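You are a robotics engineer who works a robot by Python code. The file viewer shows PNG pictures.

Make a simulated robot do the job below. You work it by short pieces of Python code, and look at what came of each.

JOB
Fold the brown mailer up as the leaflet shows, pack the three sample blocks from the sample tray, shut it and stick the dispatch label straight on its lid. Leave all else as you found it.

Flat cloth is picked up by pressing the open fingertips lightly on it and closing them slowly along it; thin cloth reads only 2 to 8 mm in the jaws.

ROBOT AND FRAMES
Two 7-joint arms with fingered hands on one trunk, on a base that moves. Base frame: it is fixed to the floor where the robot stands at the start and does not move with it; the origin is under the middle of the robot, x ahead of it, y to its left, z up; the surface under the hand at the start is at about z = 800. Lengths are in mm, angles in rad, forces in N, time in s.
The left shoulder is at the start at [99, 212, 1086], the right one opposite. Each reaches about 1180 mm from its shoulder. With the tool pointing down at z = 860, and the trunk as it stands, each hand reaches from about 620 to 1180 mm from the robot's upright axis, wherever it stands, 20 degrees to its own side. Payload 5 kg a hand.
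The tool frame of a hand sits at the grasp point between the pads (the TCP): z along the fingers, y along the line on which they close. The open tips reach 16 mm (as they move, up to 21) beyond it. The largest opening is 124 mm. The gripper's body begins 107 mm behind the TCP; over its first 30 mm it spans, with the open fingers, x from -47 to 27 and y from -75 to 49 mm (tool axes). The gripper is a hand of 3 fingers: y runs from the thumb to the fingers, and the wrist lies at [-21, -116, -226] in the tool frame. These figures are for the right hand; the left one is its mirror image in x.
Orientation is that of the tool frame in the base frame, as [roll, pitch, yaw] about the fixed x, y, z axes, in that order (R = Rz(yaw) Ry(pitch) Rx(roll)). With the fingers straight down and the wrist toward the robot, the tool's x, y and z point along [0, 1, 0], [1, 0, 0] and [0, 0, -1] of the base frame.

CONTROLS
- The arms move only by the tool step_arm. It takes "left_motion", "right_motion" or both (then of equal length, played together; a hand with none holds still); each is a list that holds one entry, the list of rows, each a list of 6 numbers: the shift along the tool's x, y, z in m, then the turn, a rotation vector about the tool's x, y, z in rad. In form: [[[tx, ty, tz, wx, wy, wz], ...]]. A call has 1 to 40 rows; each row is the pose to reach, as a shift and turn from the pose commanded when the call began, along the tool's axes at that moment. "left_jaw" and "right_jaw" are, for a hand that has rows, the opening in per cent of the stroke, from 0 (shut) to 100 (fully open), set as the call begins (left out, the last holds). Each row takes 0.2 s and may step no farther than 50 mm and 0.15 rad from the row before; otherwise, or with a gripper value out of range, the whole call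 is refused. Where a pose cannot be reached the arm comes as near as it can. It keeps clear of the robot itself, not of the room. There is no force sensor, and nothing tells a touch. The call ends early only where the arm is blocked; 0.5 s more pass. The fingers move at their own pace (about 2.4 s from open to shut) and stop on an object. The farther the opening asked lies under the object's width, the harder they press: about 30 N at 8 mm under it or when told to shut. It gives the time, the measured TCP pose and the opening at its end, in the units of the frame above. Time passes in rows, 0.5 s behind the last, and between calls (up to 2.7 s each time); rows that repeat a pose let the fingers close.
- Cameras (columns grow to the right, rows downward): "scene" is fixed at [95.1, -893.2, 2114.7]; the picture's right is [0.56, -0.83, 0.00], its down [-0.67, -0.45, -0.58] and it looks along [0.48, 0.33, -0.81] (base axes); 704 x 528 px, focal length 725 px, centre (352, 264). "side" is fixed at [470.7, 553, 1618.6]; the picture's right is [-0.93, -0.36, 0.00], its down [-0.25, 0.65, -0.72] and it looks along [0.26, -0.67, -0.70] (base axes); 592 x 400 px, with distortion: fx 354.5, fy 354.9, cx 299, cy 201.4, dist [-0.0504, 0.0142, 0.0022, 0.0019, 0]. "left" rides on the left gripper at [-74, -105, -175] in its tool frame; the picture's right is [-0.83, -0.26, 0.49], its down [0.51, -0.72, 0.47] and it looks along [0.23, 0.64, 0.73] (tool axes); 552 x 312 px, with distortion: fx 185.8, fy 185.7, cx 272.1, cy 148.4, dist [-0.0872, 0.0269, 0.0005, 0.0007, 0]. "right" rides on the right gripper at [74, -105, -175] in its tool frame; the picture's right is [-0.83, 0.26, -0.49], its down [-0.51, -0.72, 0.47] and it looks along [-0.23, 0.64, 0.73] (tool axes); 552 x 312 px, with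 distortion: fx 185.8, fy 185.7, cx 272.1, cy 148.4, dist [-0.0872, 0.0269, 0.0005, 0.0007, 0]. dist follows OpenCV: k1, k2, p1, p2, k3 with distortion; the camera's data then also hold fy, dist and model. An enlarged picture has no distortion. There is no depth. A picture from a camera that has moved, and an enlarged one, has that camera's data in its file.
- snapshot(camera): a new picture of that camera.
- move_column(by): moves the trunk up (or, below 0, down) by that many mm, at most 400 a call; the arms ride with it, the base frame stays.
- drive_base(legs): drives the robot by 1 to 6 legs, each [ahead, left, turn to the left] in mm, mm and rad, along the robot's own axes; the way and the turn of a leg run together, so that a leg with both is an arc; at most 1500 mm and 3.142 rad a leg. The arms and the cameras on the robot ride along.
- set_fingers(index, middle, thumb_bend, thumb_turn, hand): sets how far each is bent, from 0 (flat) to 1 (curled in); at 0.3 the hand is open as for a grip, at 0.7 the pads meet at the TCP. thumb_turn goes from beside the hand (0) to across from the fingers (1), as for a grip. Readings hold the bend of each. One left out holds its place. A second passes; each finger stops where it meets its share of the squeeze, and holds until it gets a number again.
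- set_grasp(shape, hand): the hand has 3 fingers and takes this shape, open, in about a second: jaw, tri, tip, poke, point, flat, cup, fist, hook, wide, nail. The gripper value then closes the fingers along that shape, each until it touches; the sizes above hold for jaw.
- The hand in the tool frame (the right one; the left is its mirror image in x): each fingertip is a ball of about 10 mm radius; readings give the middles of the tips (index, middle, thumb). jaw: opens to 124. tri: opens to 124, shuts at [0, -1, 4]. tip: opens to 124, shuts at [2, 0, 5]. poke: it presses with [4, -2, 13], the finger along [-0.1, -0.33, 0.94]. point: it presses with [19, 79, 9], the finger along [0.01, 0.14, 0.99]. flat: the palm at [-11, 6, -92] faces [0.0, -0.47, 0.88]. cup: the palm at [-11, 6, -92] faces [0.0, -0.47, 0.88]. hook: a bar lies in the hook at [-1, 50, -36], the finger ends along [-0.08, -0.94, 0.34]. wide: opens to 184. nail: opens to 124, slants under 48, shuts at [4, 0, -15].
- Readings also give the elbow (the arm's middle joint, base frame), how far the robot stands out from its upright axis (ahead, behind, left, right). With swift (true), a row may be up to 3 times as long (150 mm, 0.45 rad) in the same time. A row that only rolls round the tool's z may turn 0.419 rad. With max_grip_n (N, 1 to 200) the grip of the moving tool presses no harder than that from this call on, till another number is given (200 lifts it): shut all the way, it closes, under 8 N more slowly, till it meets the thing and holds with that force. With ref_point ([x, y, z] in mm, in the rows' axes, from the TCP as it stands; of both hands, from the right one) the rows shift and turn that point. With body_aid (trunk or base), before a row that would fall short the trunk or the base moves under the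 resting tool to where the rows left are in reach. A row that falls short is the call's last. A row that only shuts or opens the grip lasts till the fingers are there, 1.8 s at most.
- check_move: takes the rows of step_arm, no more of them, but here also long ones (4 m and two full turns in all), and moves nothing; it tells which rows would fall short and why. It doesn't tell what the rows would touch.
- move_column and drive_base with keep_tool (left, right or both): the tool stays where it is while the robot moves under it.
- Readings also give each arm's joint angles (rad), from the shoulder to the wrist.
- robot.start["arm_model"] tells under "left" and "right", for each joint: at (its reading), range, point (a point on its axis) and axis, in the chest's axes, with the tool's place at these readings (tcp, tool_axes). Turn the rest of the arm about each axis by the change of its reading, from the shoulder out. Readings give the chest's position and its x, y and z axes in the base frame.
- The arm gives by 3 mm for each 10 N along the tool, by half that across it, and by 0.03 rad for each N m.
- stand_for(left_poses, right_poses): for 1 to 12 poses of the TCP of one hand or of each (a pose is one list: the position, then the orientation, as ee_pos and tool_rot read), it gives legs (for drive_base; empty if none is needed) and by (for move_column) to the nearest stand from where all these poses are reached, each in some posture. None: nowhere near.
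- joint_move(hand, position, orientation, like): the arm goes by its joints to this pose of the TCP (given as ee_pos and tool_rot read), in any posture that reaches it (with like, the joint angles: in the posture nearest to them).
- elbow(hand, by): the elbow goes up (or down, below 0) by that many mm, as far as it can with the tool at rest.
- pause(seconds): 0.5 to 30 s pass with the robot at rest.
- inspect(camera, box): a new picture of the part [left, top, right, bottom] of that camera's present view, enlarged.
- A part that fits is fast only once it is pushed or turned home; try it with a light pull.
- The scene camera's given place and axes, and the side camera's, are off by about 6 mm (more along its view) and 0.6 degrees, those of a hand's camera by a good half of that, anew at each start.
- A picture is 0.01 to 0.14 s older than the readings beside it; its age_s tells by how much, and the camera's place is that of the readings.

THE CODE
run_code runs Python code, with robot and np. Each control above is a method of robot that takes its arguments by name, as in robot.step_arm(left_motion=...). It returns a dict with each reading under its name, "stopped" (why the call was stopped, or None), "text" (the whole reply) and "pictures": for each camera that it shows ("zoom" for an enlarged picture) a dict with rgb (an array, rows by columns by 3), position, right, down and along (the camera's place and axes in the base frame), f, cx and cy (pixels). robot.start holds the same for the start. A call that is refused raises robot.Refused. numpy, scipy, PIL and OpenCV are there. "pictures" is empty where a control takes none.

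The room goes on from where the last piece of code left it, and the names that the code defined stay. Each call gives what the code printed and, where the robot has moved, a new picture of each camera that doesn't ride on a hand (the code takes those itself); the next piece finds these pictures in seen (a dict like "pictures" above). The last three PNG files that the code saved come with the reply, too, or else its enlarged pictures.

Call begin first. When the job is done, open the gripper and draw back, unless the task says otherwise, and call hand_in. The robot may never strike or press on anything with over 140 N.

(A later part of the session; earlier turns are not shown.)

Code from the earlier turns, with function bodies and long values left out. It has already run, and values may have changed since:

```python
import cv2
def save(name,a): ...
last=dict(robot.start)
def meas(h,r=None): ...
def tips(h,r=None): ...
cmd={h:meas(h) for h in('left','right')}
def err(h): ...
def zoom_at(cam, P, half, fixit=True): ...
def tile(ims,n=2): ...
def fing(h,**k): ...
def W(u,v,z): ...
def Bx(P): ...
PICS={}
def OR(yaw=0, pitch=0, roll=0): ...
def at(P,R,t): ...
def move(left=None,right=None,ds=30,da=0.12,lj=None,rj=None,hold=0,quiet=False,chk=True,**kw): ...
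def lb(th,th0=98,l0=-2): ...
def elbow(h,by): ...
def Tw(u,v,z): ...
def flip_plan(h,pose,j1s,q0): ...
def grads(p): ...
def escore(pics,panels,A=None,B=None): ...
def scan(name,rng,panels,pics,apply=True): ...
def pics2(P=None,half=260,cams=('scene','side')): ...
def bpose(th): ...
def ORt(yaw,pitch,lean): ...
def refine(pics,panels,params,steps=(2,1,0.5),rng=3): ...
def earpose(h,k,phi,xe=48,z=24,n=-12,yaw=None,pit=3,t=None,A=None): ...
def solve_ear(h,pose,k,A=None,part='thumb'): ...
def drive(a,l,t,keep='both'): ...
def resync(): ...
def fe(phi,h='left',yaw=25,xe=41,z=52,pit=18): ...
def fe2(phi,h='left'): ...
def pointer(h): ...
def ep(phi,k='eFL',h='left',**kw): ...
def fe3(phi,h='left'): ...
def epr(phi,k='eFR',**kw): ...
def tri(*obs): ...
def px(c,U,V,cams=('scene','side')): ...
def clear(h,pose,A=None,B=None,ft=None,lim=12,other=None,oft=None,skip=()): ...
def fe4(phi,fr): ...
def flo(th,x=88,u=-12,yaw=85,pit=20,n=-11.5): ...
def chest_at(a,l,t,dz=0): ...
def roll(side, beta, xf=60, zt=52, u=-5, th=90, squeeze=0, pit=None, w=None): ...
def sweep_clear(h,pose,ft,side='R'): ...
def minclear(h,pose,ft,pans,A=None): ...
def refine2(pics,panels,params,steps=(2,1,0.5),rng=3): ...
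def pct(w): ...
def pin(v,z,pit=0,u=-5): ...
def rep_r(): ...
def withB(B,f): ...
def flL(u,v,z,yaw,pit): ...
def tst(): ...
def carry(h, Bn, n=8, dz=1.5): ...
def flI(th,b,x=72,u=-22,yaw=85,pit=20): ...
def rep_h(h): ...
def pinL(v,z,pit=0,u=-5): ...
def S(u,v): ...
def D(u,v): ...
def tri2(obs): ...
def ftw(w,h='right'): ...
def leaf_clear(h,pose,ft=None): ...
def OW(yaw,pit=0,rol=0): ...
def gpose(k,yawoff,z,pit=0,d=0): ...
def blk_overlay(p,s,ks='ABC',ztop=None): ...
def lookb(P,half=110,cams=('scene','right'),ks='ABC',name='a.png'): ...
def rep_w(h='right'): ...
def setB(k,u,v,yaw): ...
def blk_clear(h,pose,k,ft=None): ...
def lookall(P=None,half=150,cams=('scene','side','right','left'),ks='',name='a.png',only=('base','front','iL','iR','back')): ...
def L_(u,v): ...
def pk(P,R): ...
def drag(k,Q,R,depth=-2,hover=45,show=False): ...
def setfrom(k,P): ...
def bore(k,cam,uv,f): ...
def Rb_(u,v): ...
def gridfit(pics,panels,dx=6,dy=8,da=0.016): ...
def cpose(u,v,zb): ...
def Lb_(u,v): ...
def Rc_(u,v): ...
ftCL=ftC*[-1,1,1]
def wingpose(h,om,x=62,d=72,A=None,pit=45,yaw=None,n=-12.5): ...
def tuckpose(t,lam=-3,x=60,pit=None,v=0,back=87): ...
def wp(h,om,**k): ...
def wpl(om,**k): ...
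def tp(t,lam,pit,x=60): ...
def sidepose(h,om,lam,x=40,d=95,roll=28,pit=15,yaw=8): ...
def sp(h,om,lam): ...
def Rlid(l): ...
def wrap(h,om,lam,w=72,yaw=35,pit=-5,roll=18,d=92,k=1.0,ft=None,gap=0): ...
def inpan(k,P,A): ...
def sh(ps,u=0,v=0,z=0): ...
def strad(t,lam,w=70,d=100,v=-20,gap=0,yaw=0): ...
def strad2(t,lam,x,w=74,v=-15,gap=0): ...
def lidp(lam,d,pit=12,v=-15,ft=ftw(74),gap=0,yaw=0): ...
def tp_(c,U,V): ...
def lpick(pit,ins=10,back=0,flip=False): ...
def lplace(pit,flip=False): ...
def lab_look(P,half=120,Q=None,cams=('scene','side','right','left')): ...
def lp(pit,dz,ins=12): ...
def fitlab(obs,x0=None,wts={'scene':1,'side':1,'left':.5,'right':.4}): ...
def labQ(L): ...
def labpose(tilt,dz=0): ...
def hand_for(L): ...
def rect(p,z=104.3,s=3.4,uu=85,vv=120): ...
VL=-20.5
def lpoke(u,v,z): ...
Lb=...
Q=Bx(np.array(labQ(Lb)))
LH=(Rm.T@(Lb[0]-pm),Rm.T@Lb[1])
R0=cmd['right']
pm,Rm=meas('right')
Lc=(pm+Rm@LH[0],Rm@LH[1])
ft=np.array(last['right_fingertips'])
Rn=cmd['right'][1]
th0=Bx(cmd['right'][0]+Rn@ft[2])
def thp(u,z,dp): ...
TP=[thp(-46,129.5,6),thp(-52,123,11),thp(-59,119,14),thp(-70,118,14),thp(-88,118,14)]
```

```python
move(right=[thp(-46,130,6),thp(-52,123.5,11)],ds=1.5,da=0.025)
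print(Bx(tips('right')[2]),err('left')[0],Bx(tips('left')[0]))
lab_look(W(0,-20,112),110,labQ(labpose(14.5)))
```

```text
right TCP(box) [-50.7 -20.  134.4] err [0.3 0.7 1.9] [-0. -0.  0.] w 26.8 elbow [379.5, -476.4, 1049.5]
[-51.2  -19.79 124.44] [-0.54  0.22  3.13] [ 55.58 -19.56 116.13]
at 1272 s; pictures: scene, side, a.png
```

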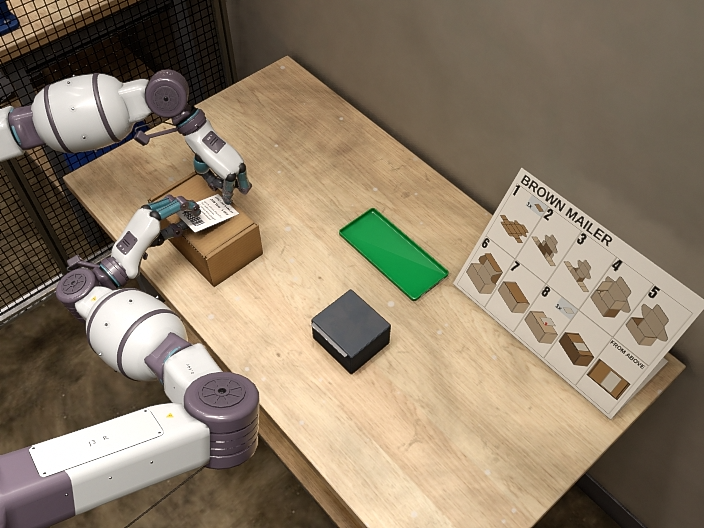

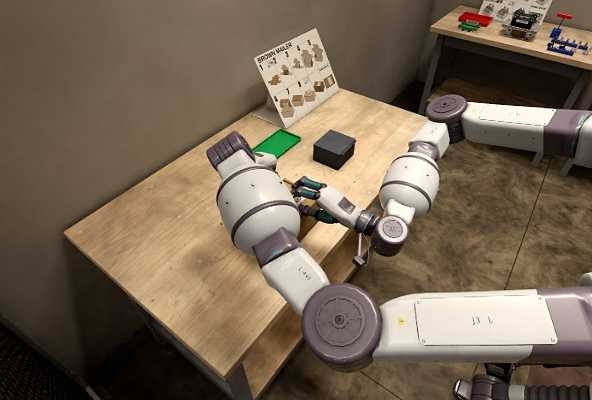

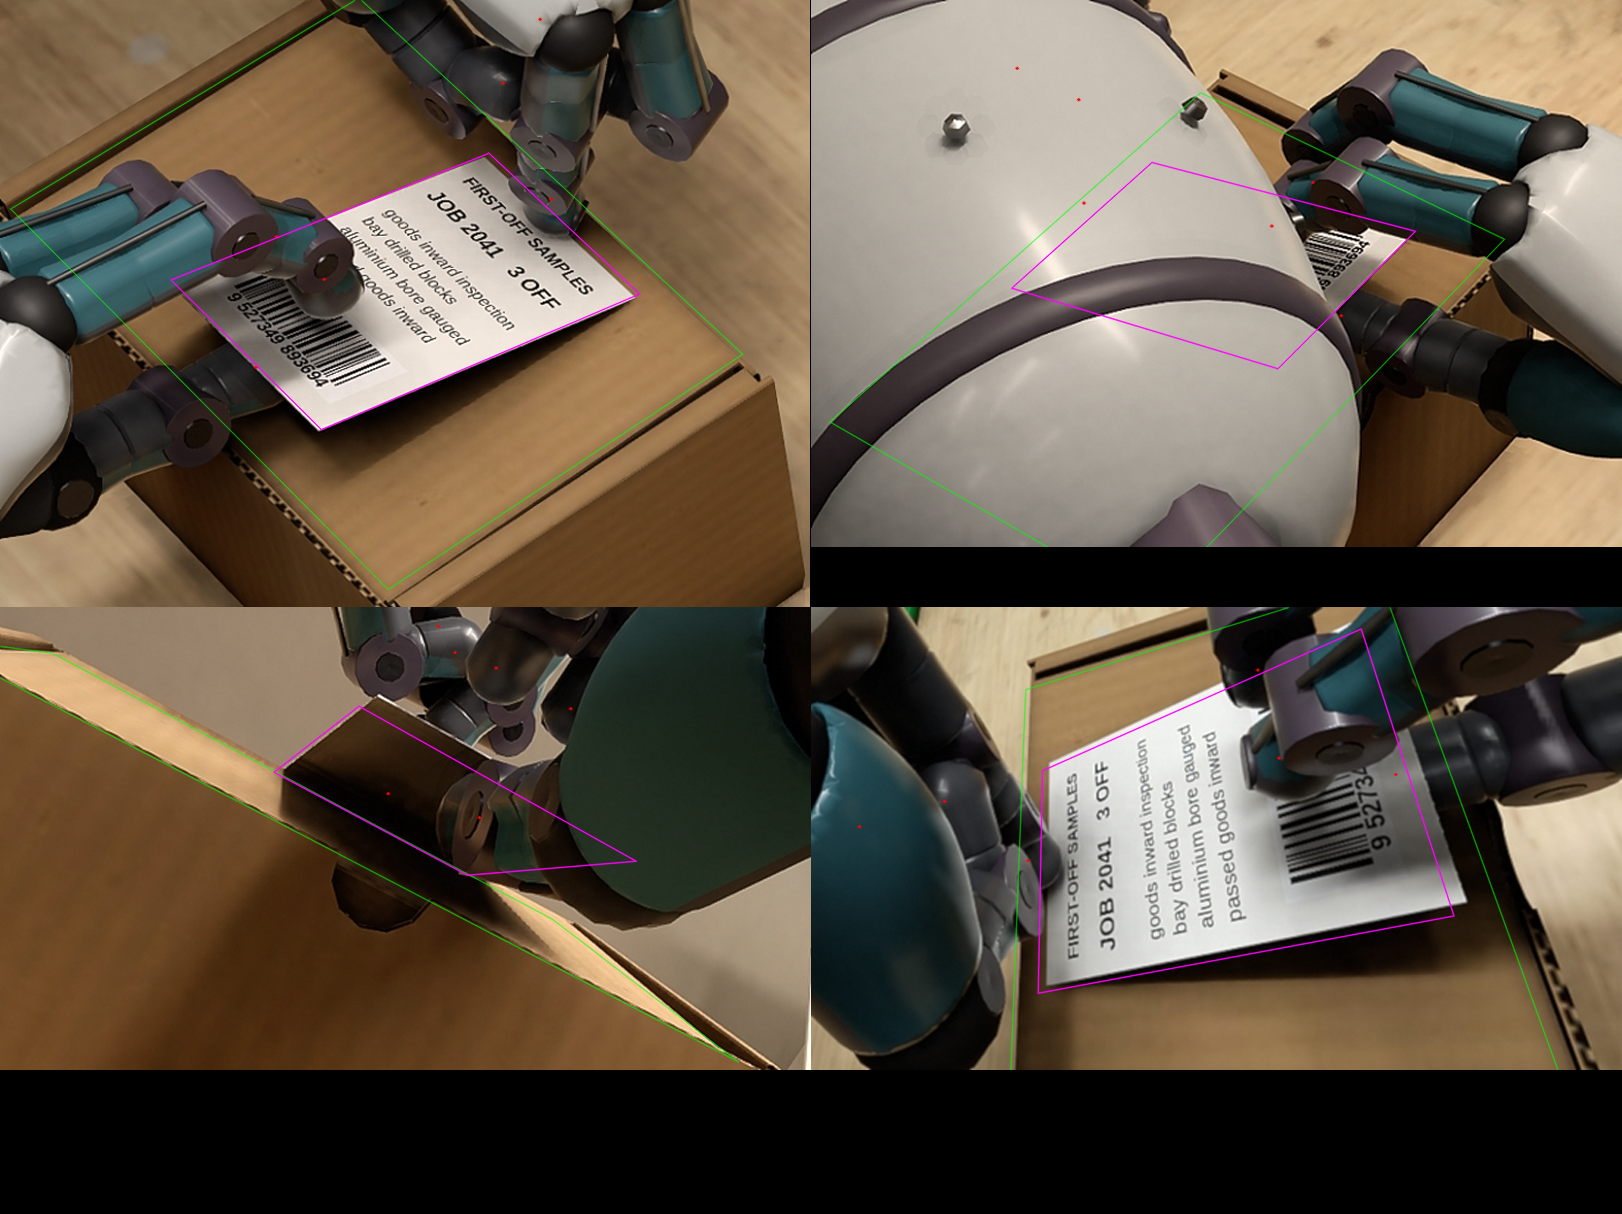

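```python
move(right=[thp(-59,119.5,14),thp(-70,118.5,14),thp(-90,120,14)],left=[lpoke(55.2,VL,113),lpoke(55.0,VL,112.5),lpoke(55.0,VL,112)],ds=1.5,da=0.025)
print(Bx(tips('right')[2]),err('left')[0],Bx(tips('left')[0]))
lab_look(W(0,-20,106),110,labQ(labpose(0)))
```

```text
left TCP(box) [ 60.5 -17.6 119.8] err [1.3 0.2 4.4] [-0.01  0.    0.  ] w 0.0 elbow [493.4, 297.1, 1098.5]
right TCP(box) [-89.  -21.8 129.4] err [-0.8 -0.9  0.4] [-0. -0. -0.] w 26.8 elbow [379.8, -474.5, 1047.6]
[-89.95 -21.61 119.47] [1.35 0.24 4.43] [ 55.53 -18.08 117.06]
at 1278 s; pictures: scene, side, a.png
```

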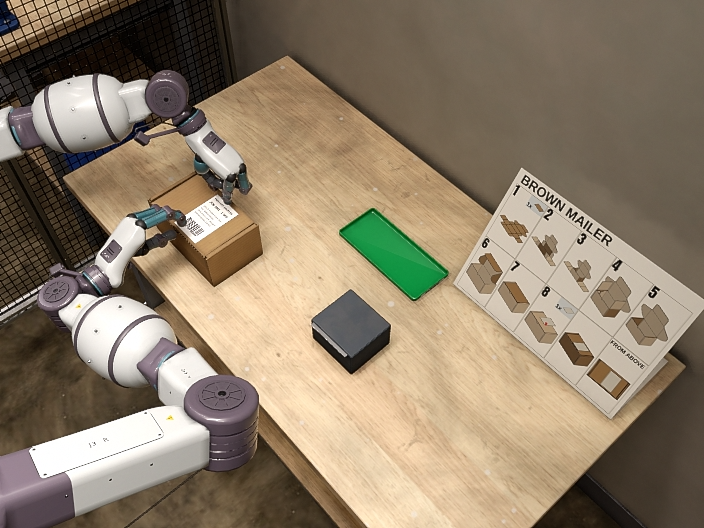

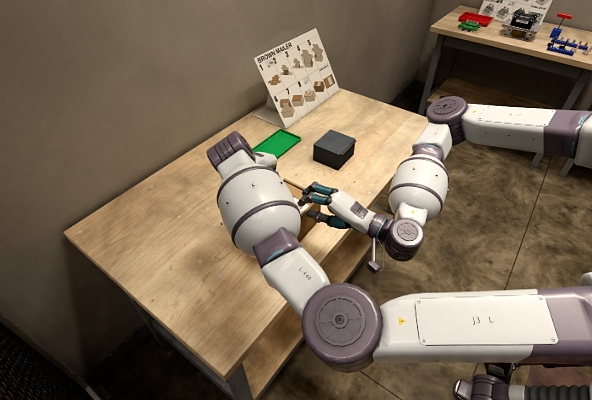

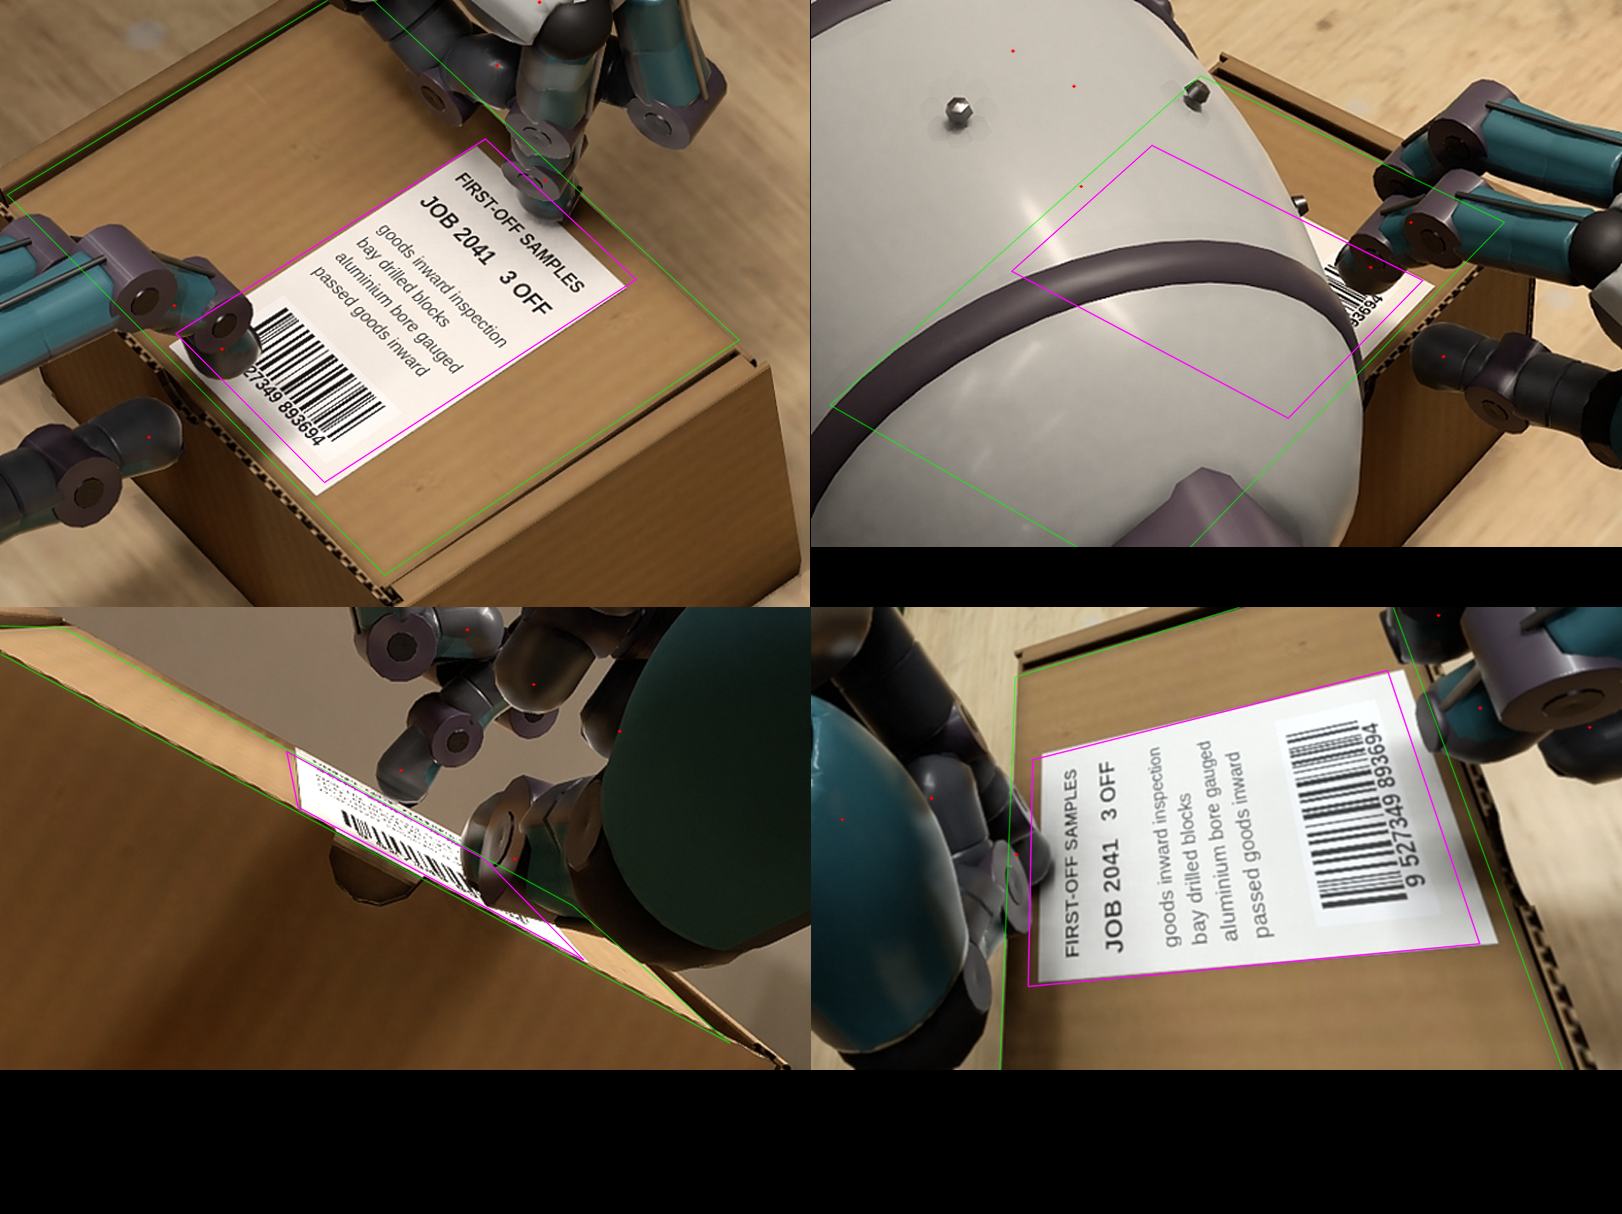

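```python
R0=cmd['right']
move(left=[lpoke(55,VL,125),lpoke(55,20,165),lpoke(60,170,200)],right=[sh(R0,-15,0,5),sh(R0,-30,-30,40),(W(-130,-150,220),OR(0,45,0))],ds=15,da=0.06)
lab_look(W(0,0,104),135,labQ(labpose(0)))
save('b.png',tile([rect(PICS[c]) for c in('scene','side')]))
```

```text
left TCP(box) [ 64.8 171.6 202.4] err [ 0.3 -0.8 -1. ] [-0.  0.  0.] w 0.0 elbow [478.4, 355.8, 1149.3]
right TCP(box) [-129.8 -150.2  220.3] err [ 0.1 -0.2  0.3] [ 0.  0. -0.] w 26.8 elbow [314.8, -592.1, 1112.0]
at 1282 s; pictures: scene, side, a.png, b.png
```

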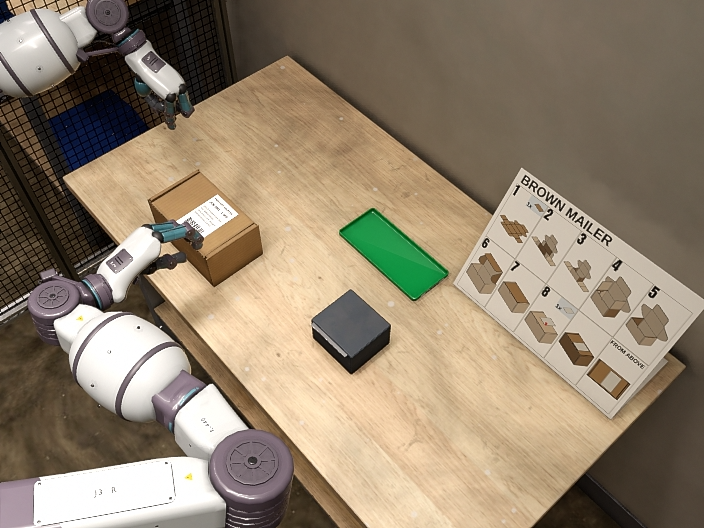

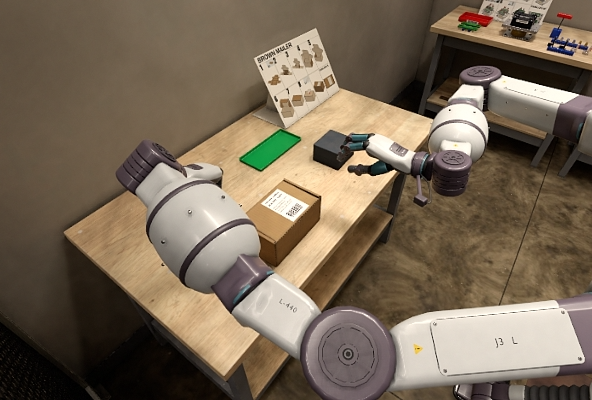

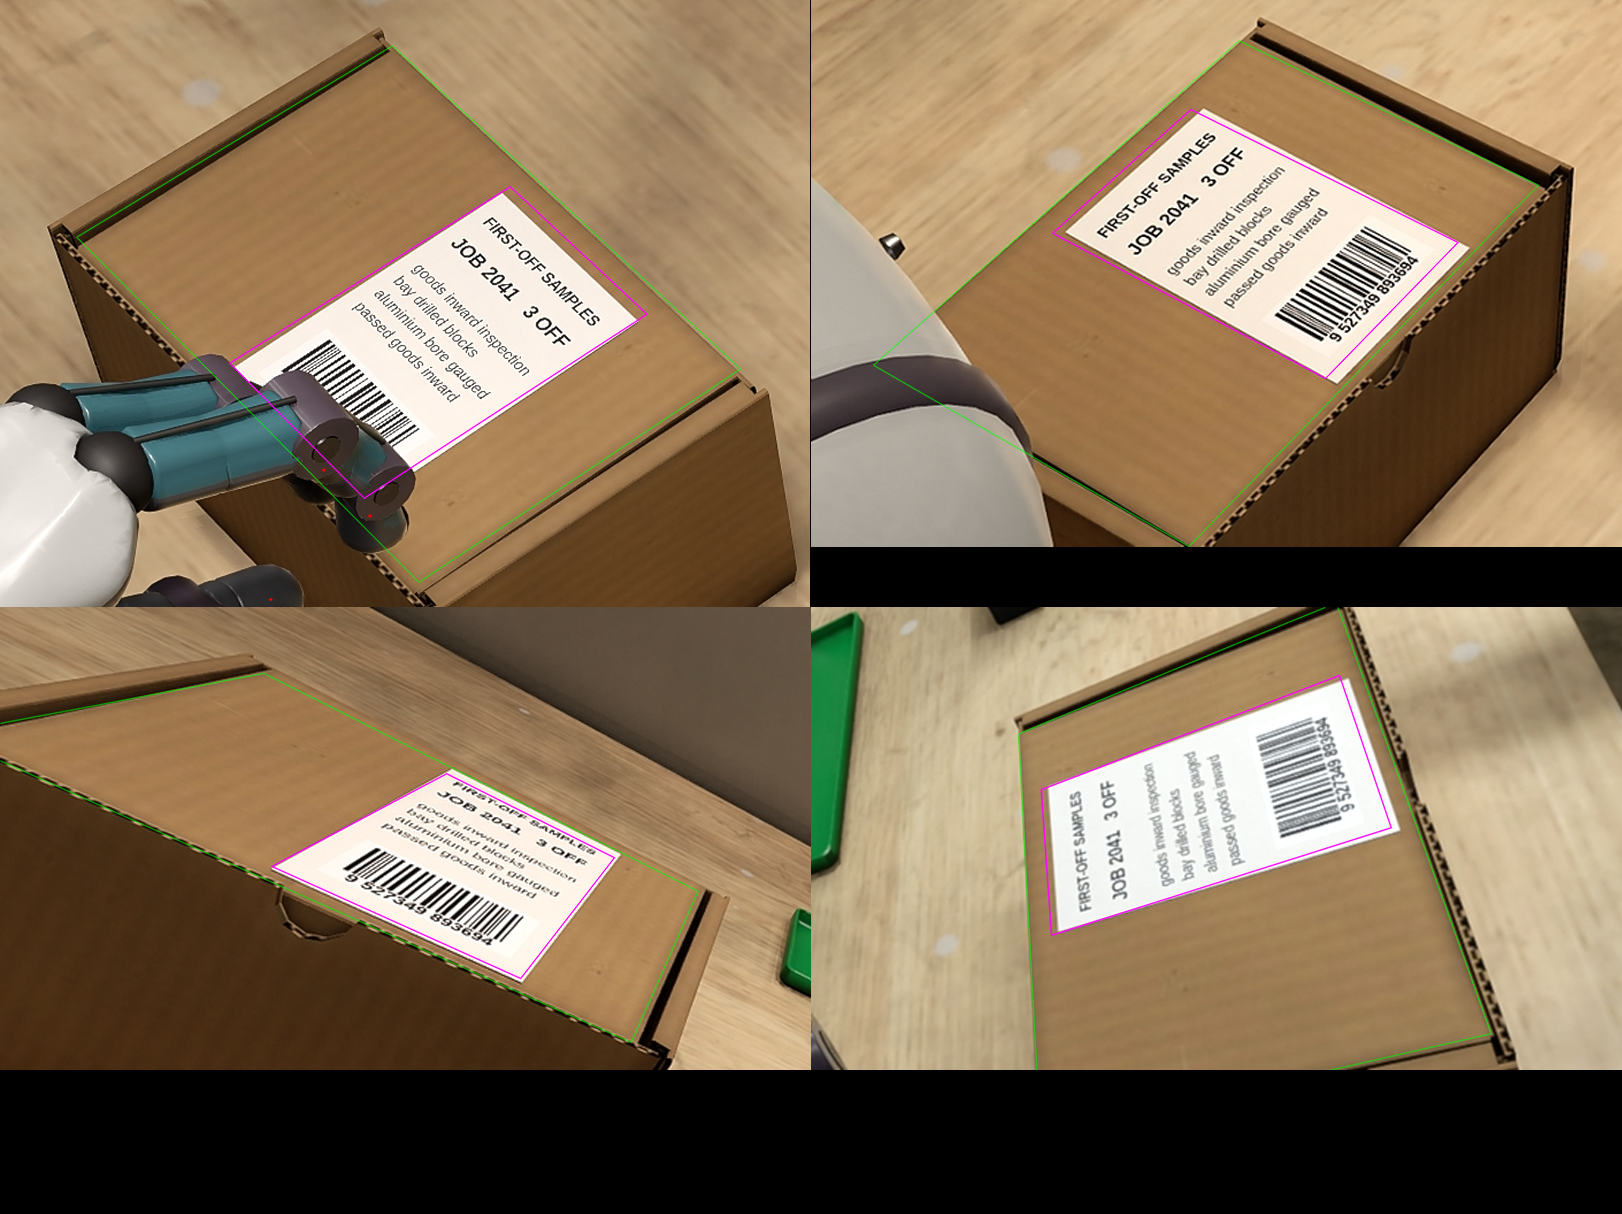

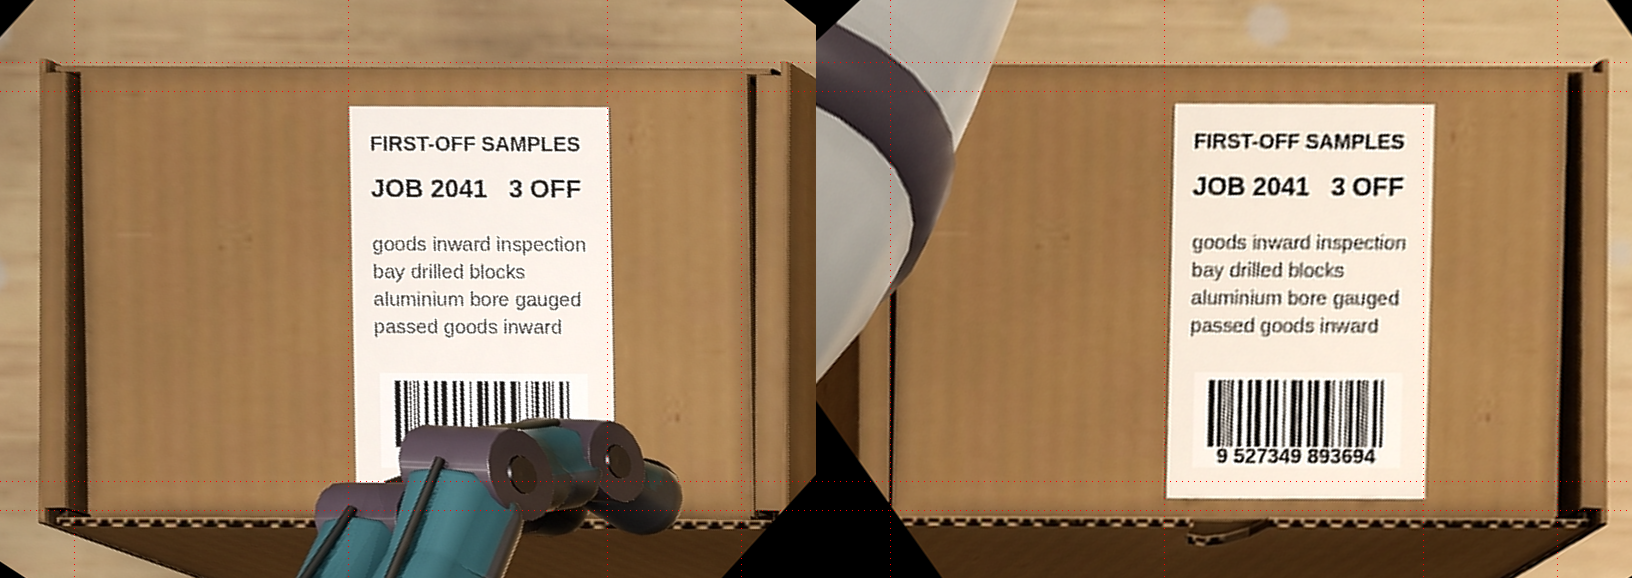

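```python
def zc(u): return 116.9-(67-u)*0.026
def notch(name=None):
    z=zoom_at('right',W(-66,0,100),45); return cv2.resize(z['rgb'],None,fx=1.47,fy=1.47,interpolation=cv2.INTER_CUBIC)
move(right=[(W(-150,-70,170),OR(0,52,0))],left=[lpoke(50,60,165),lpoke(42,2,135)],ds=20,quiet=True)
N0=notch()
def dab(u,v,dep,hold=5):
    move(left=[lpoke(u,v,zc(u)+12),lpoke(u,v,zc(u)+3)],ds=8,quiet=True)
    move(left=[lpoke(u,v,zc(u)-dep)],ds=1.5,hold=hold,quiet=True)
    print((u,v),'tip',Bx(tips('left')[0]).round(1),'lag',err('left')[0].round(1))
    im=notch()
    move(left=[lpoke(u,v,zc(u)+12)],ds=6,quiet=True); return im
N1=dab(43,2,3.5); N2=dab(43,-46,3.5); N3=dab(40,-22,3.5)
N4=notch()
save('b.png',tile([N0,N1,N3,N4]))
```

```text
Traceback (most recent call last):
  File "code218", line 4, in <module>
    move(right=[(W(-150,-70,170),OR(0,52,0))],left=[lpoke(50,60,165),lpoke(42,2,135)],ds=20,quiet=True)
    ~~~~^^^^^^^^^^^^^^^^^^^^^^^^^^^^^^^^^^^^^^^^^^^^^^^^^^^^^^^^^^^^^^^^^^^^^^^^^^^^^^^^^^^^^^^^^^^^^^^
  File "code22", line 13, in move
    ex=expand(way,ds,da)
  File "code5", line 16, in expand
    tg={h:(np.array(way[h][i][0],float),way[h][i][1]) for h in way}
                    ~~~~~~^^^
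IndexError: list index out of range
at 1282 s; pictures: none, as the robot has not moved
```

```python
move(right=[(W(-140,-110,200),OR(0,48,0)),(W(-150,-70,170),OR(0,52,0))],left=[lpoke(50,60,165),lpoke(42,2,135)],ds=20,quiet=True)
N0=notch()
def dab(u,v,dep,hold=5):
    move(left=[lpoke(u,v,zc(u)+12),lpoke(u,v,zc(u)+3)],ds=8,quiet=True)
    move(left=[lpoke(u,v,zc(u)-dep)],ds=1.5,hold=hold,quiet=True)
    print((u,v),'tip',Bx(tips('left')[0]).round(1),'lag',err('left')[0].round(1))
    im=notch()
    move(left=[lpoke(u,v,zc(u)+12)],ds=6,quiet=True); return im
N1=dab(43,2,3.5); N2=dab(43,-46,3.5); N3=dab(40,-22,3.5)
N4=notch()
save('b.png',tile([N0,N1,N3,N4]))
```

```text
(43, 2) tip [ 44.5   1.3 117. ] lag [ 0.2 -0.   4.4]
(43, -46) tip [ 43.6 -45.1 115.9] lag [-0.4  1.2  3.3]
(40, -22) tip [ 41.6 -24.7 114.7] lag [ 0.6 -2.3  2. ]
at 1298 s; pictures: scene, side, b.png
```

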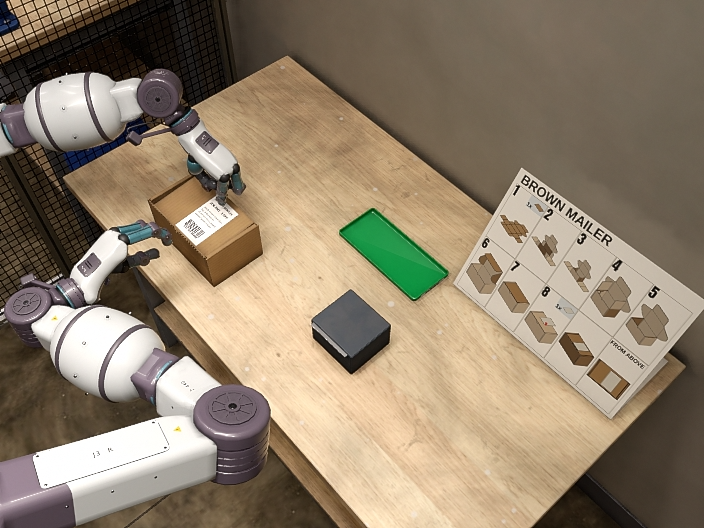

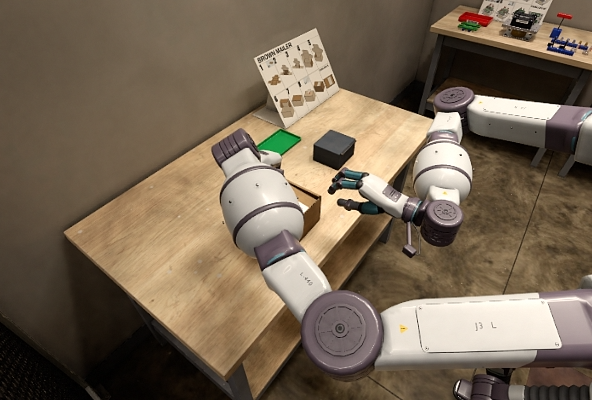

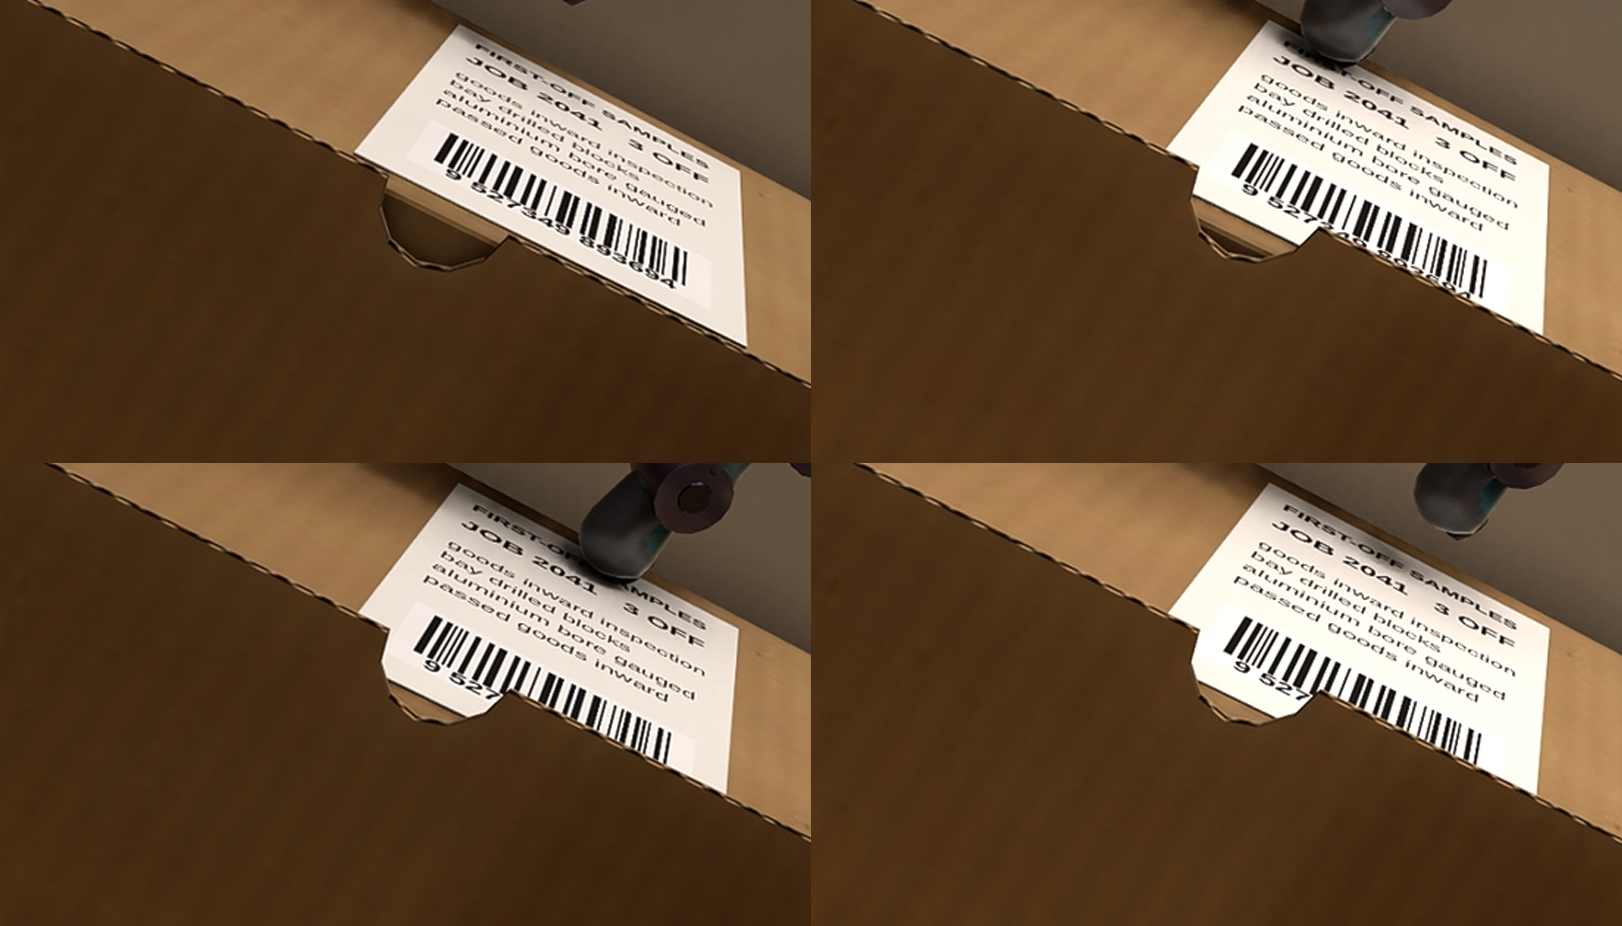

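```python
move(left=[lpoke(45,10,150),lpoke(60,170,200)],ds=25,quiet=True)
lab_look(W(0,0,100),135)
P4=[PICS[c] for c in('scene','side','right','left')]
```

```text
at 1301 s; pictures: scene, side, a.png
```

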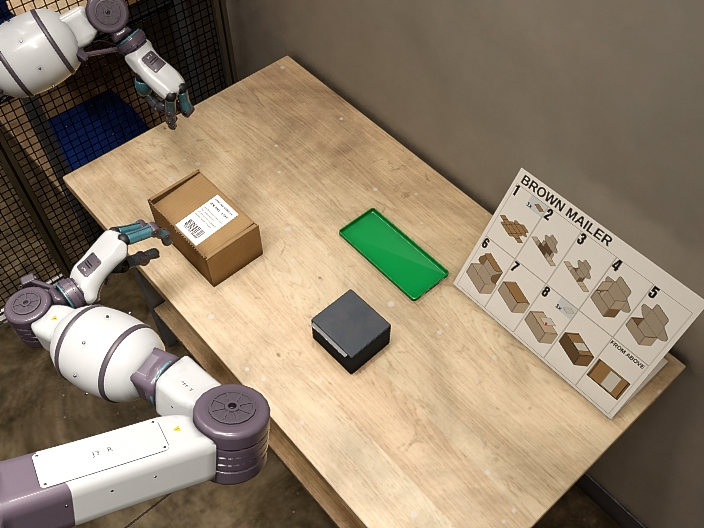

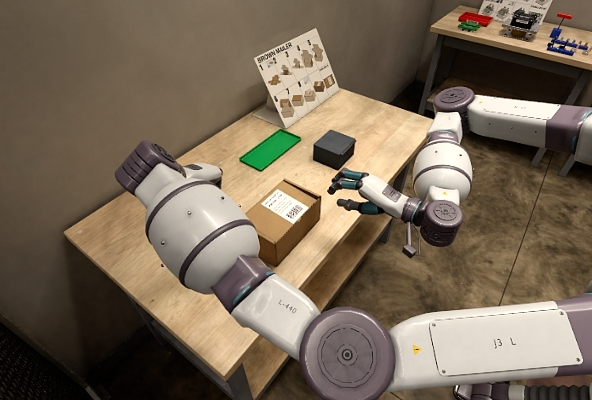

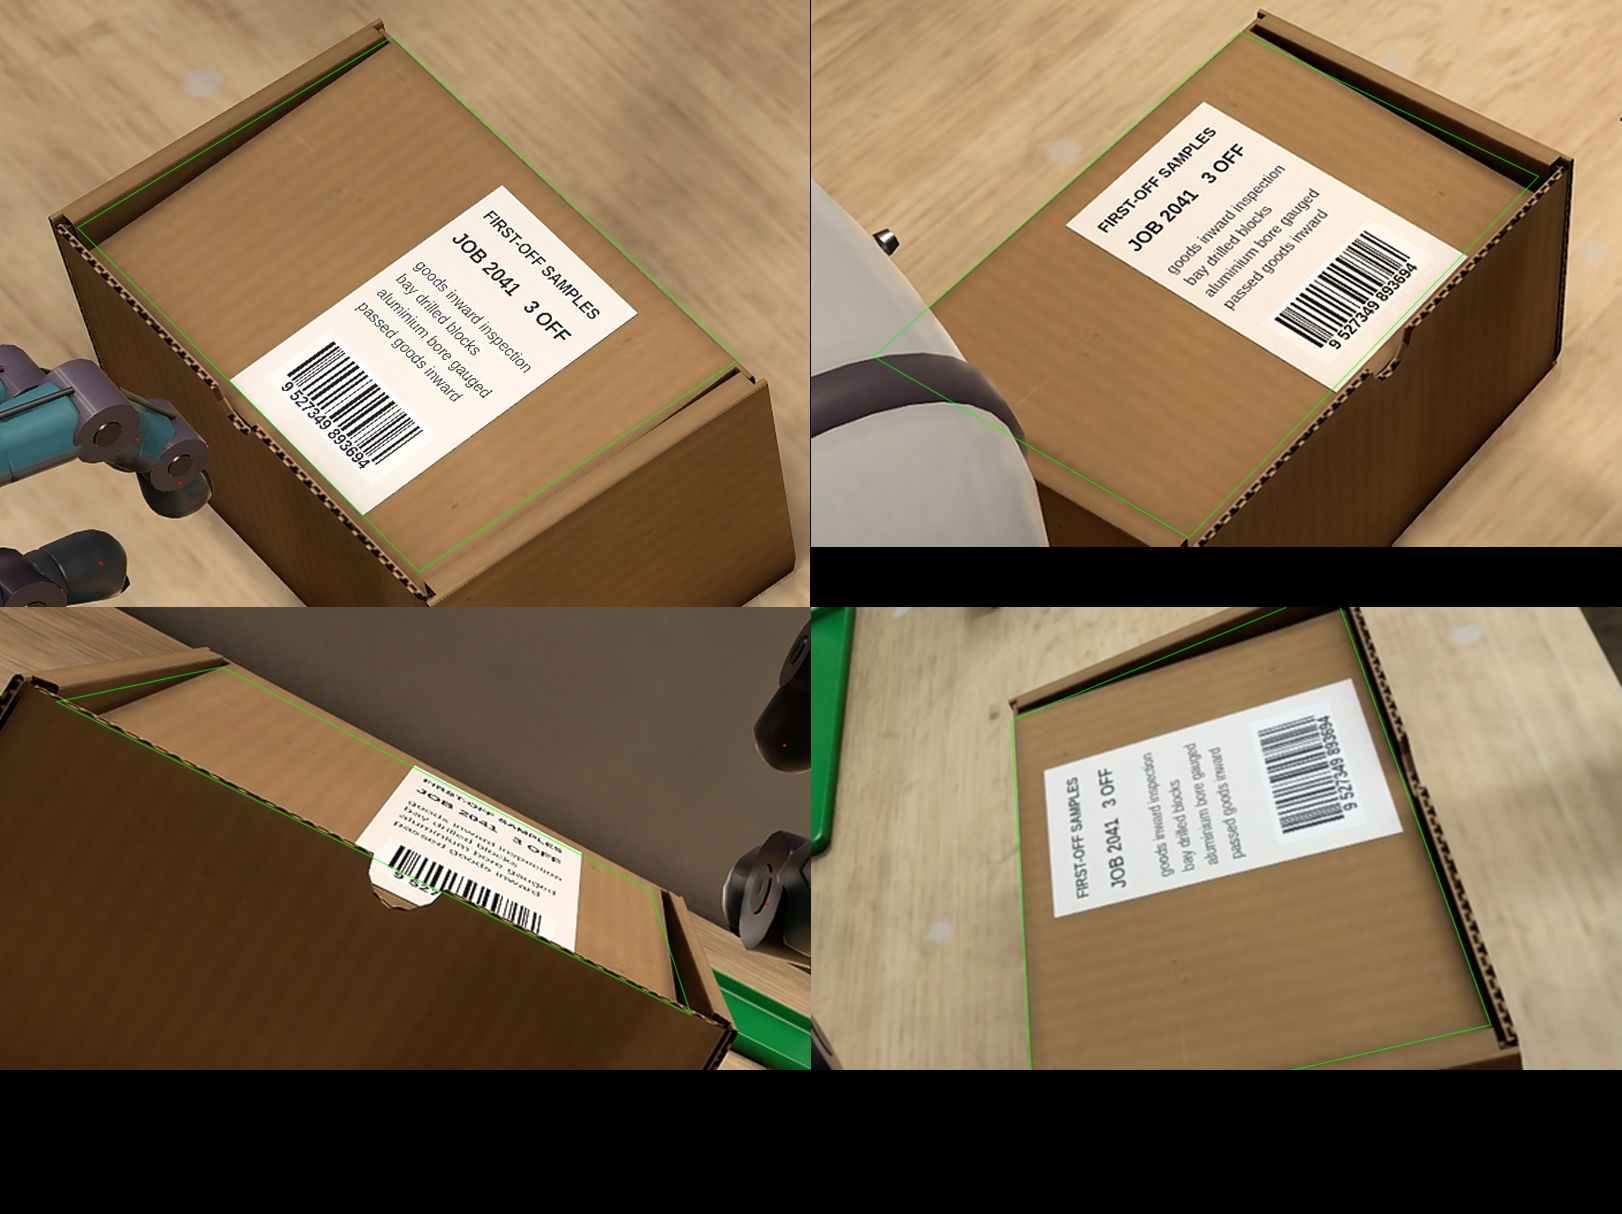

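```python
Lb=fitlab([('scene','FL',502.5,185.5),('scene','FR',637,313.5),('scene','NR',363.5,515),('scene','NL',229,381),('side','FL',1066,225),('side','FR',1204,101),('side','NL',1337,392),('side','NR',1467,256),('left','FL',1054,917),('left','FR',1044,771),('left','NL',1403,832),('left','NR',1351,679)],x0=np.array([-3,-20,98,0,-5,0.]))
Q=Bx(np.array(labQ(Lb))); print(Q.round(1))
```

```text
label centre(box) [ -3.7 -22.2  99.6] roll,tilt,yaw [-0.06 -5.35 -0.13] res [0.4 1.6 1.  0.4 0.8 0.7 0.4 1.3 0.3 0.6 1.1 1.2]
[[-60.7  16.1  94.2]
 [ 53.4  15.8 104.9]
 [ 53.2 -60.4 105. ]
 [-60.9 -60.1  94.3]]
at 1301 s; pictures: none, as the robot has not moved
```

```python
def zc(u): return 104.9-(53.4-u)*0.094+12.0
move(left=[lpoke(20,40,165),lpoke(-3,-22,135)],ds=25,quiet=True)
N0=notch(); N1=dab(-3,-22,1.5); N2=dab(-3,-22,3.0); N3=notch()
save('b.png',tile([N0,N1,N2,N3]))
```

```text
(-3, -22) tip [ -2.7 -20.7 109.3] lag [0.9 0.6 0. ]
(-3, -22) tip [ -3.  -21.3 110.7] lag [0.3 0.9 1.7]
at 1312 s; pictures: scene, side, b.png
```

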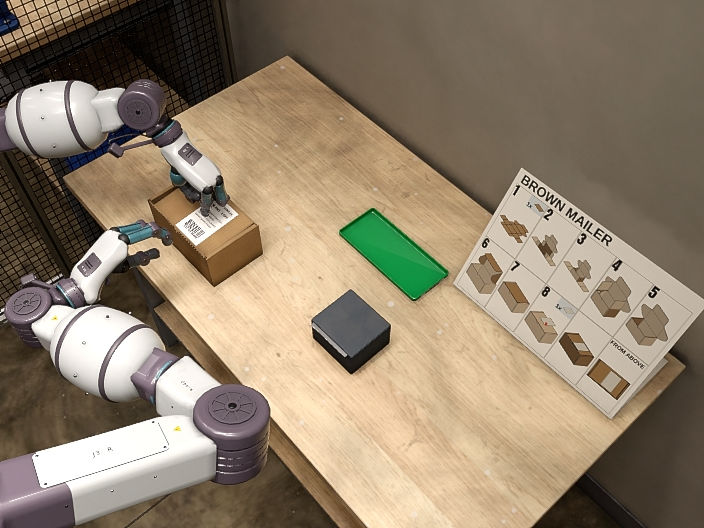

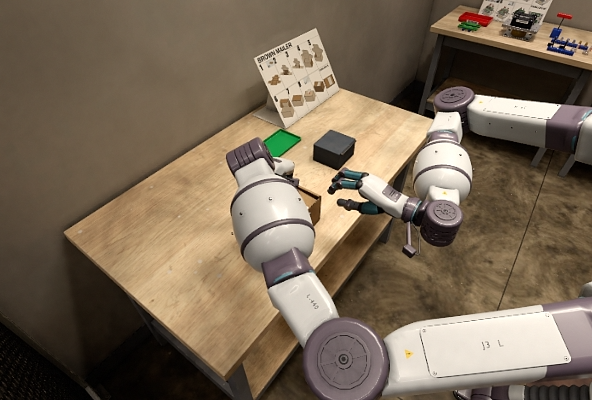

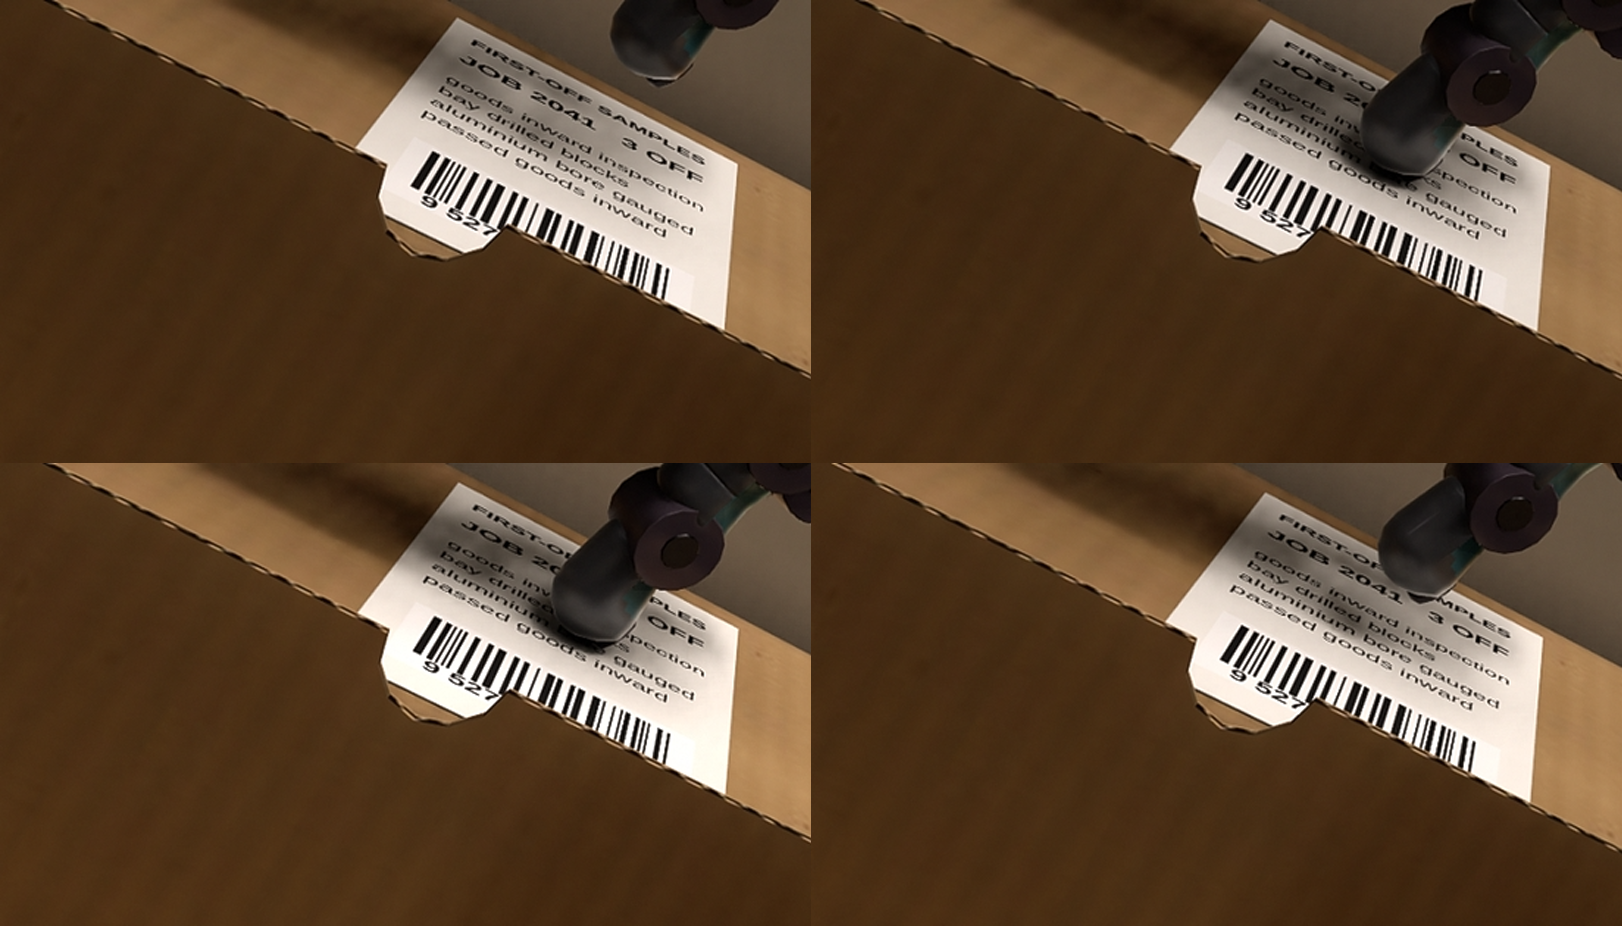

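```python
for u,v in((-3,-22),(-3,4),(-42,4),(-42,-22),(-42,-48),(-3,-48),(36,-48),(36,-22),(36,4)): dab(u,v,5.0,hold=4)
# rub test along the label, toward the hinge
move(left=[lpoke(-30,-22,zc(-30)+14),lpoke(-30,-22,zc(-30)+3)],ds=12,quiet=True)
move(left=[lpoke(-30,-22,zc(-30)-3.5),lpoke(-22,-22,zc(-22)-3.5)],ds=1.5)
move(left=[lpoke(-22,-22,zc(-22)+15),lpoke(20,40,170),lpoke(60,170,200)],ds=15,quiet=True)
lab_look(W(0,0,100),135,labQ(Lb))
```

```text
(-3, -22) tip [ -1.  -22.4 111.6] lag [ 1.6 -0.3  5. ]
(-3, 4) tip [ -3.1   5.1 110.4] lag [0.4 0.5 4.4]
(-42, 4) tip [-41.2   3.8 106. ] lag [-0.3 -0.8  3.1]
(-42, -22) tip [-41.8 -20.6 106.5] lag [0.2 0.1 3.9]
(-42, -48) tip [-40.8 -48.3 107.6] lag [ 0.8 -0.1  4.7]
(-3, -48) tip [ -2.3 -47.4 110.8] lag [ 0.7 -1.   4.5]
(36, -48) tip [ 35.9 -47.7 113.9] lag [0.3 0.1 3.9]
(36, -22) tip [ 37.  -23.2 114. ] lag [ 0.  -0.9  4.6]
(36, 4) tip [ 36.7   4.7 113. ] lag [ 1.4 -0.4  3.8]
left TCP(box) [-18.4 -19.1 112.3] err [-0.6  0.7  2.6] [0. 0. 0.] w 0.0 elbow [465.6, 358.2, 1091.1]
at 1364 s; pictures: scene, side, a.png
```

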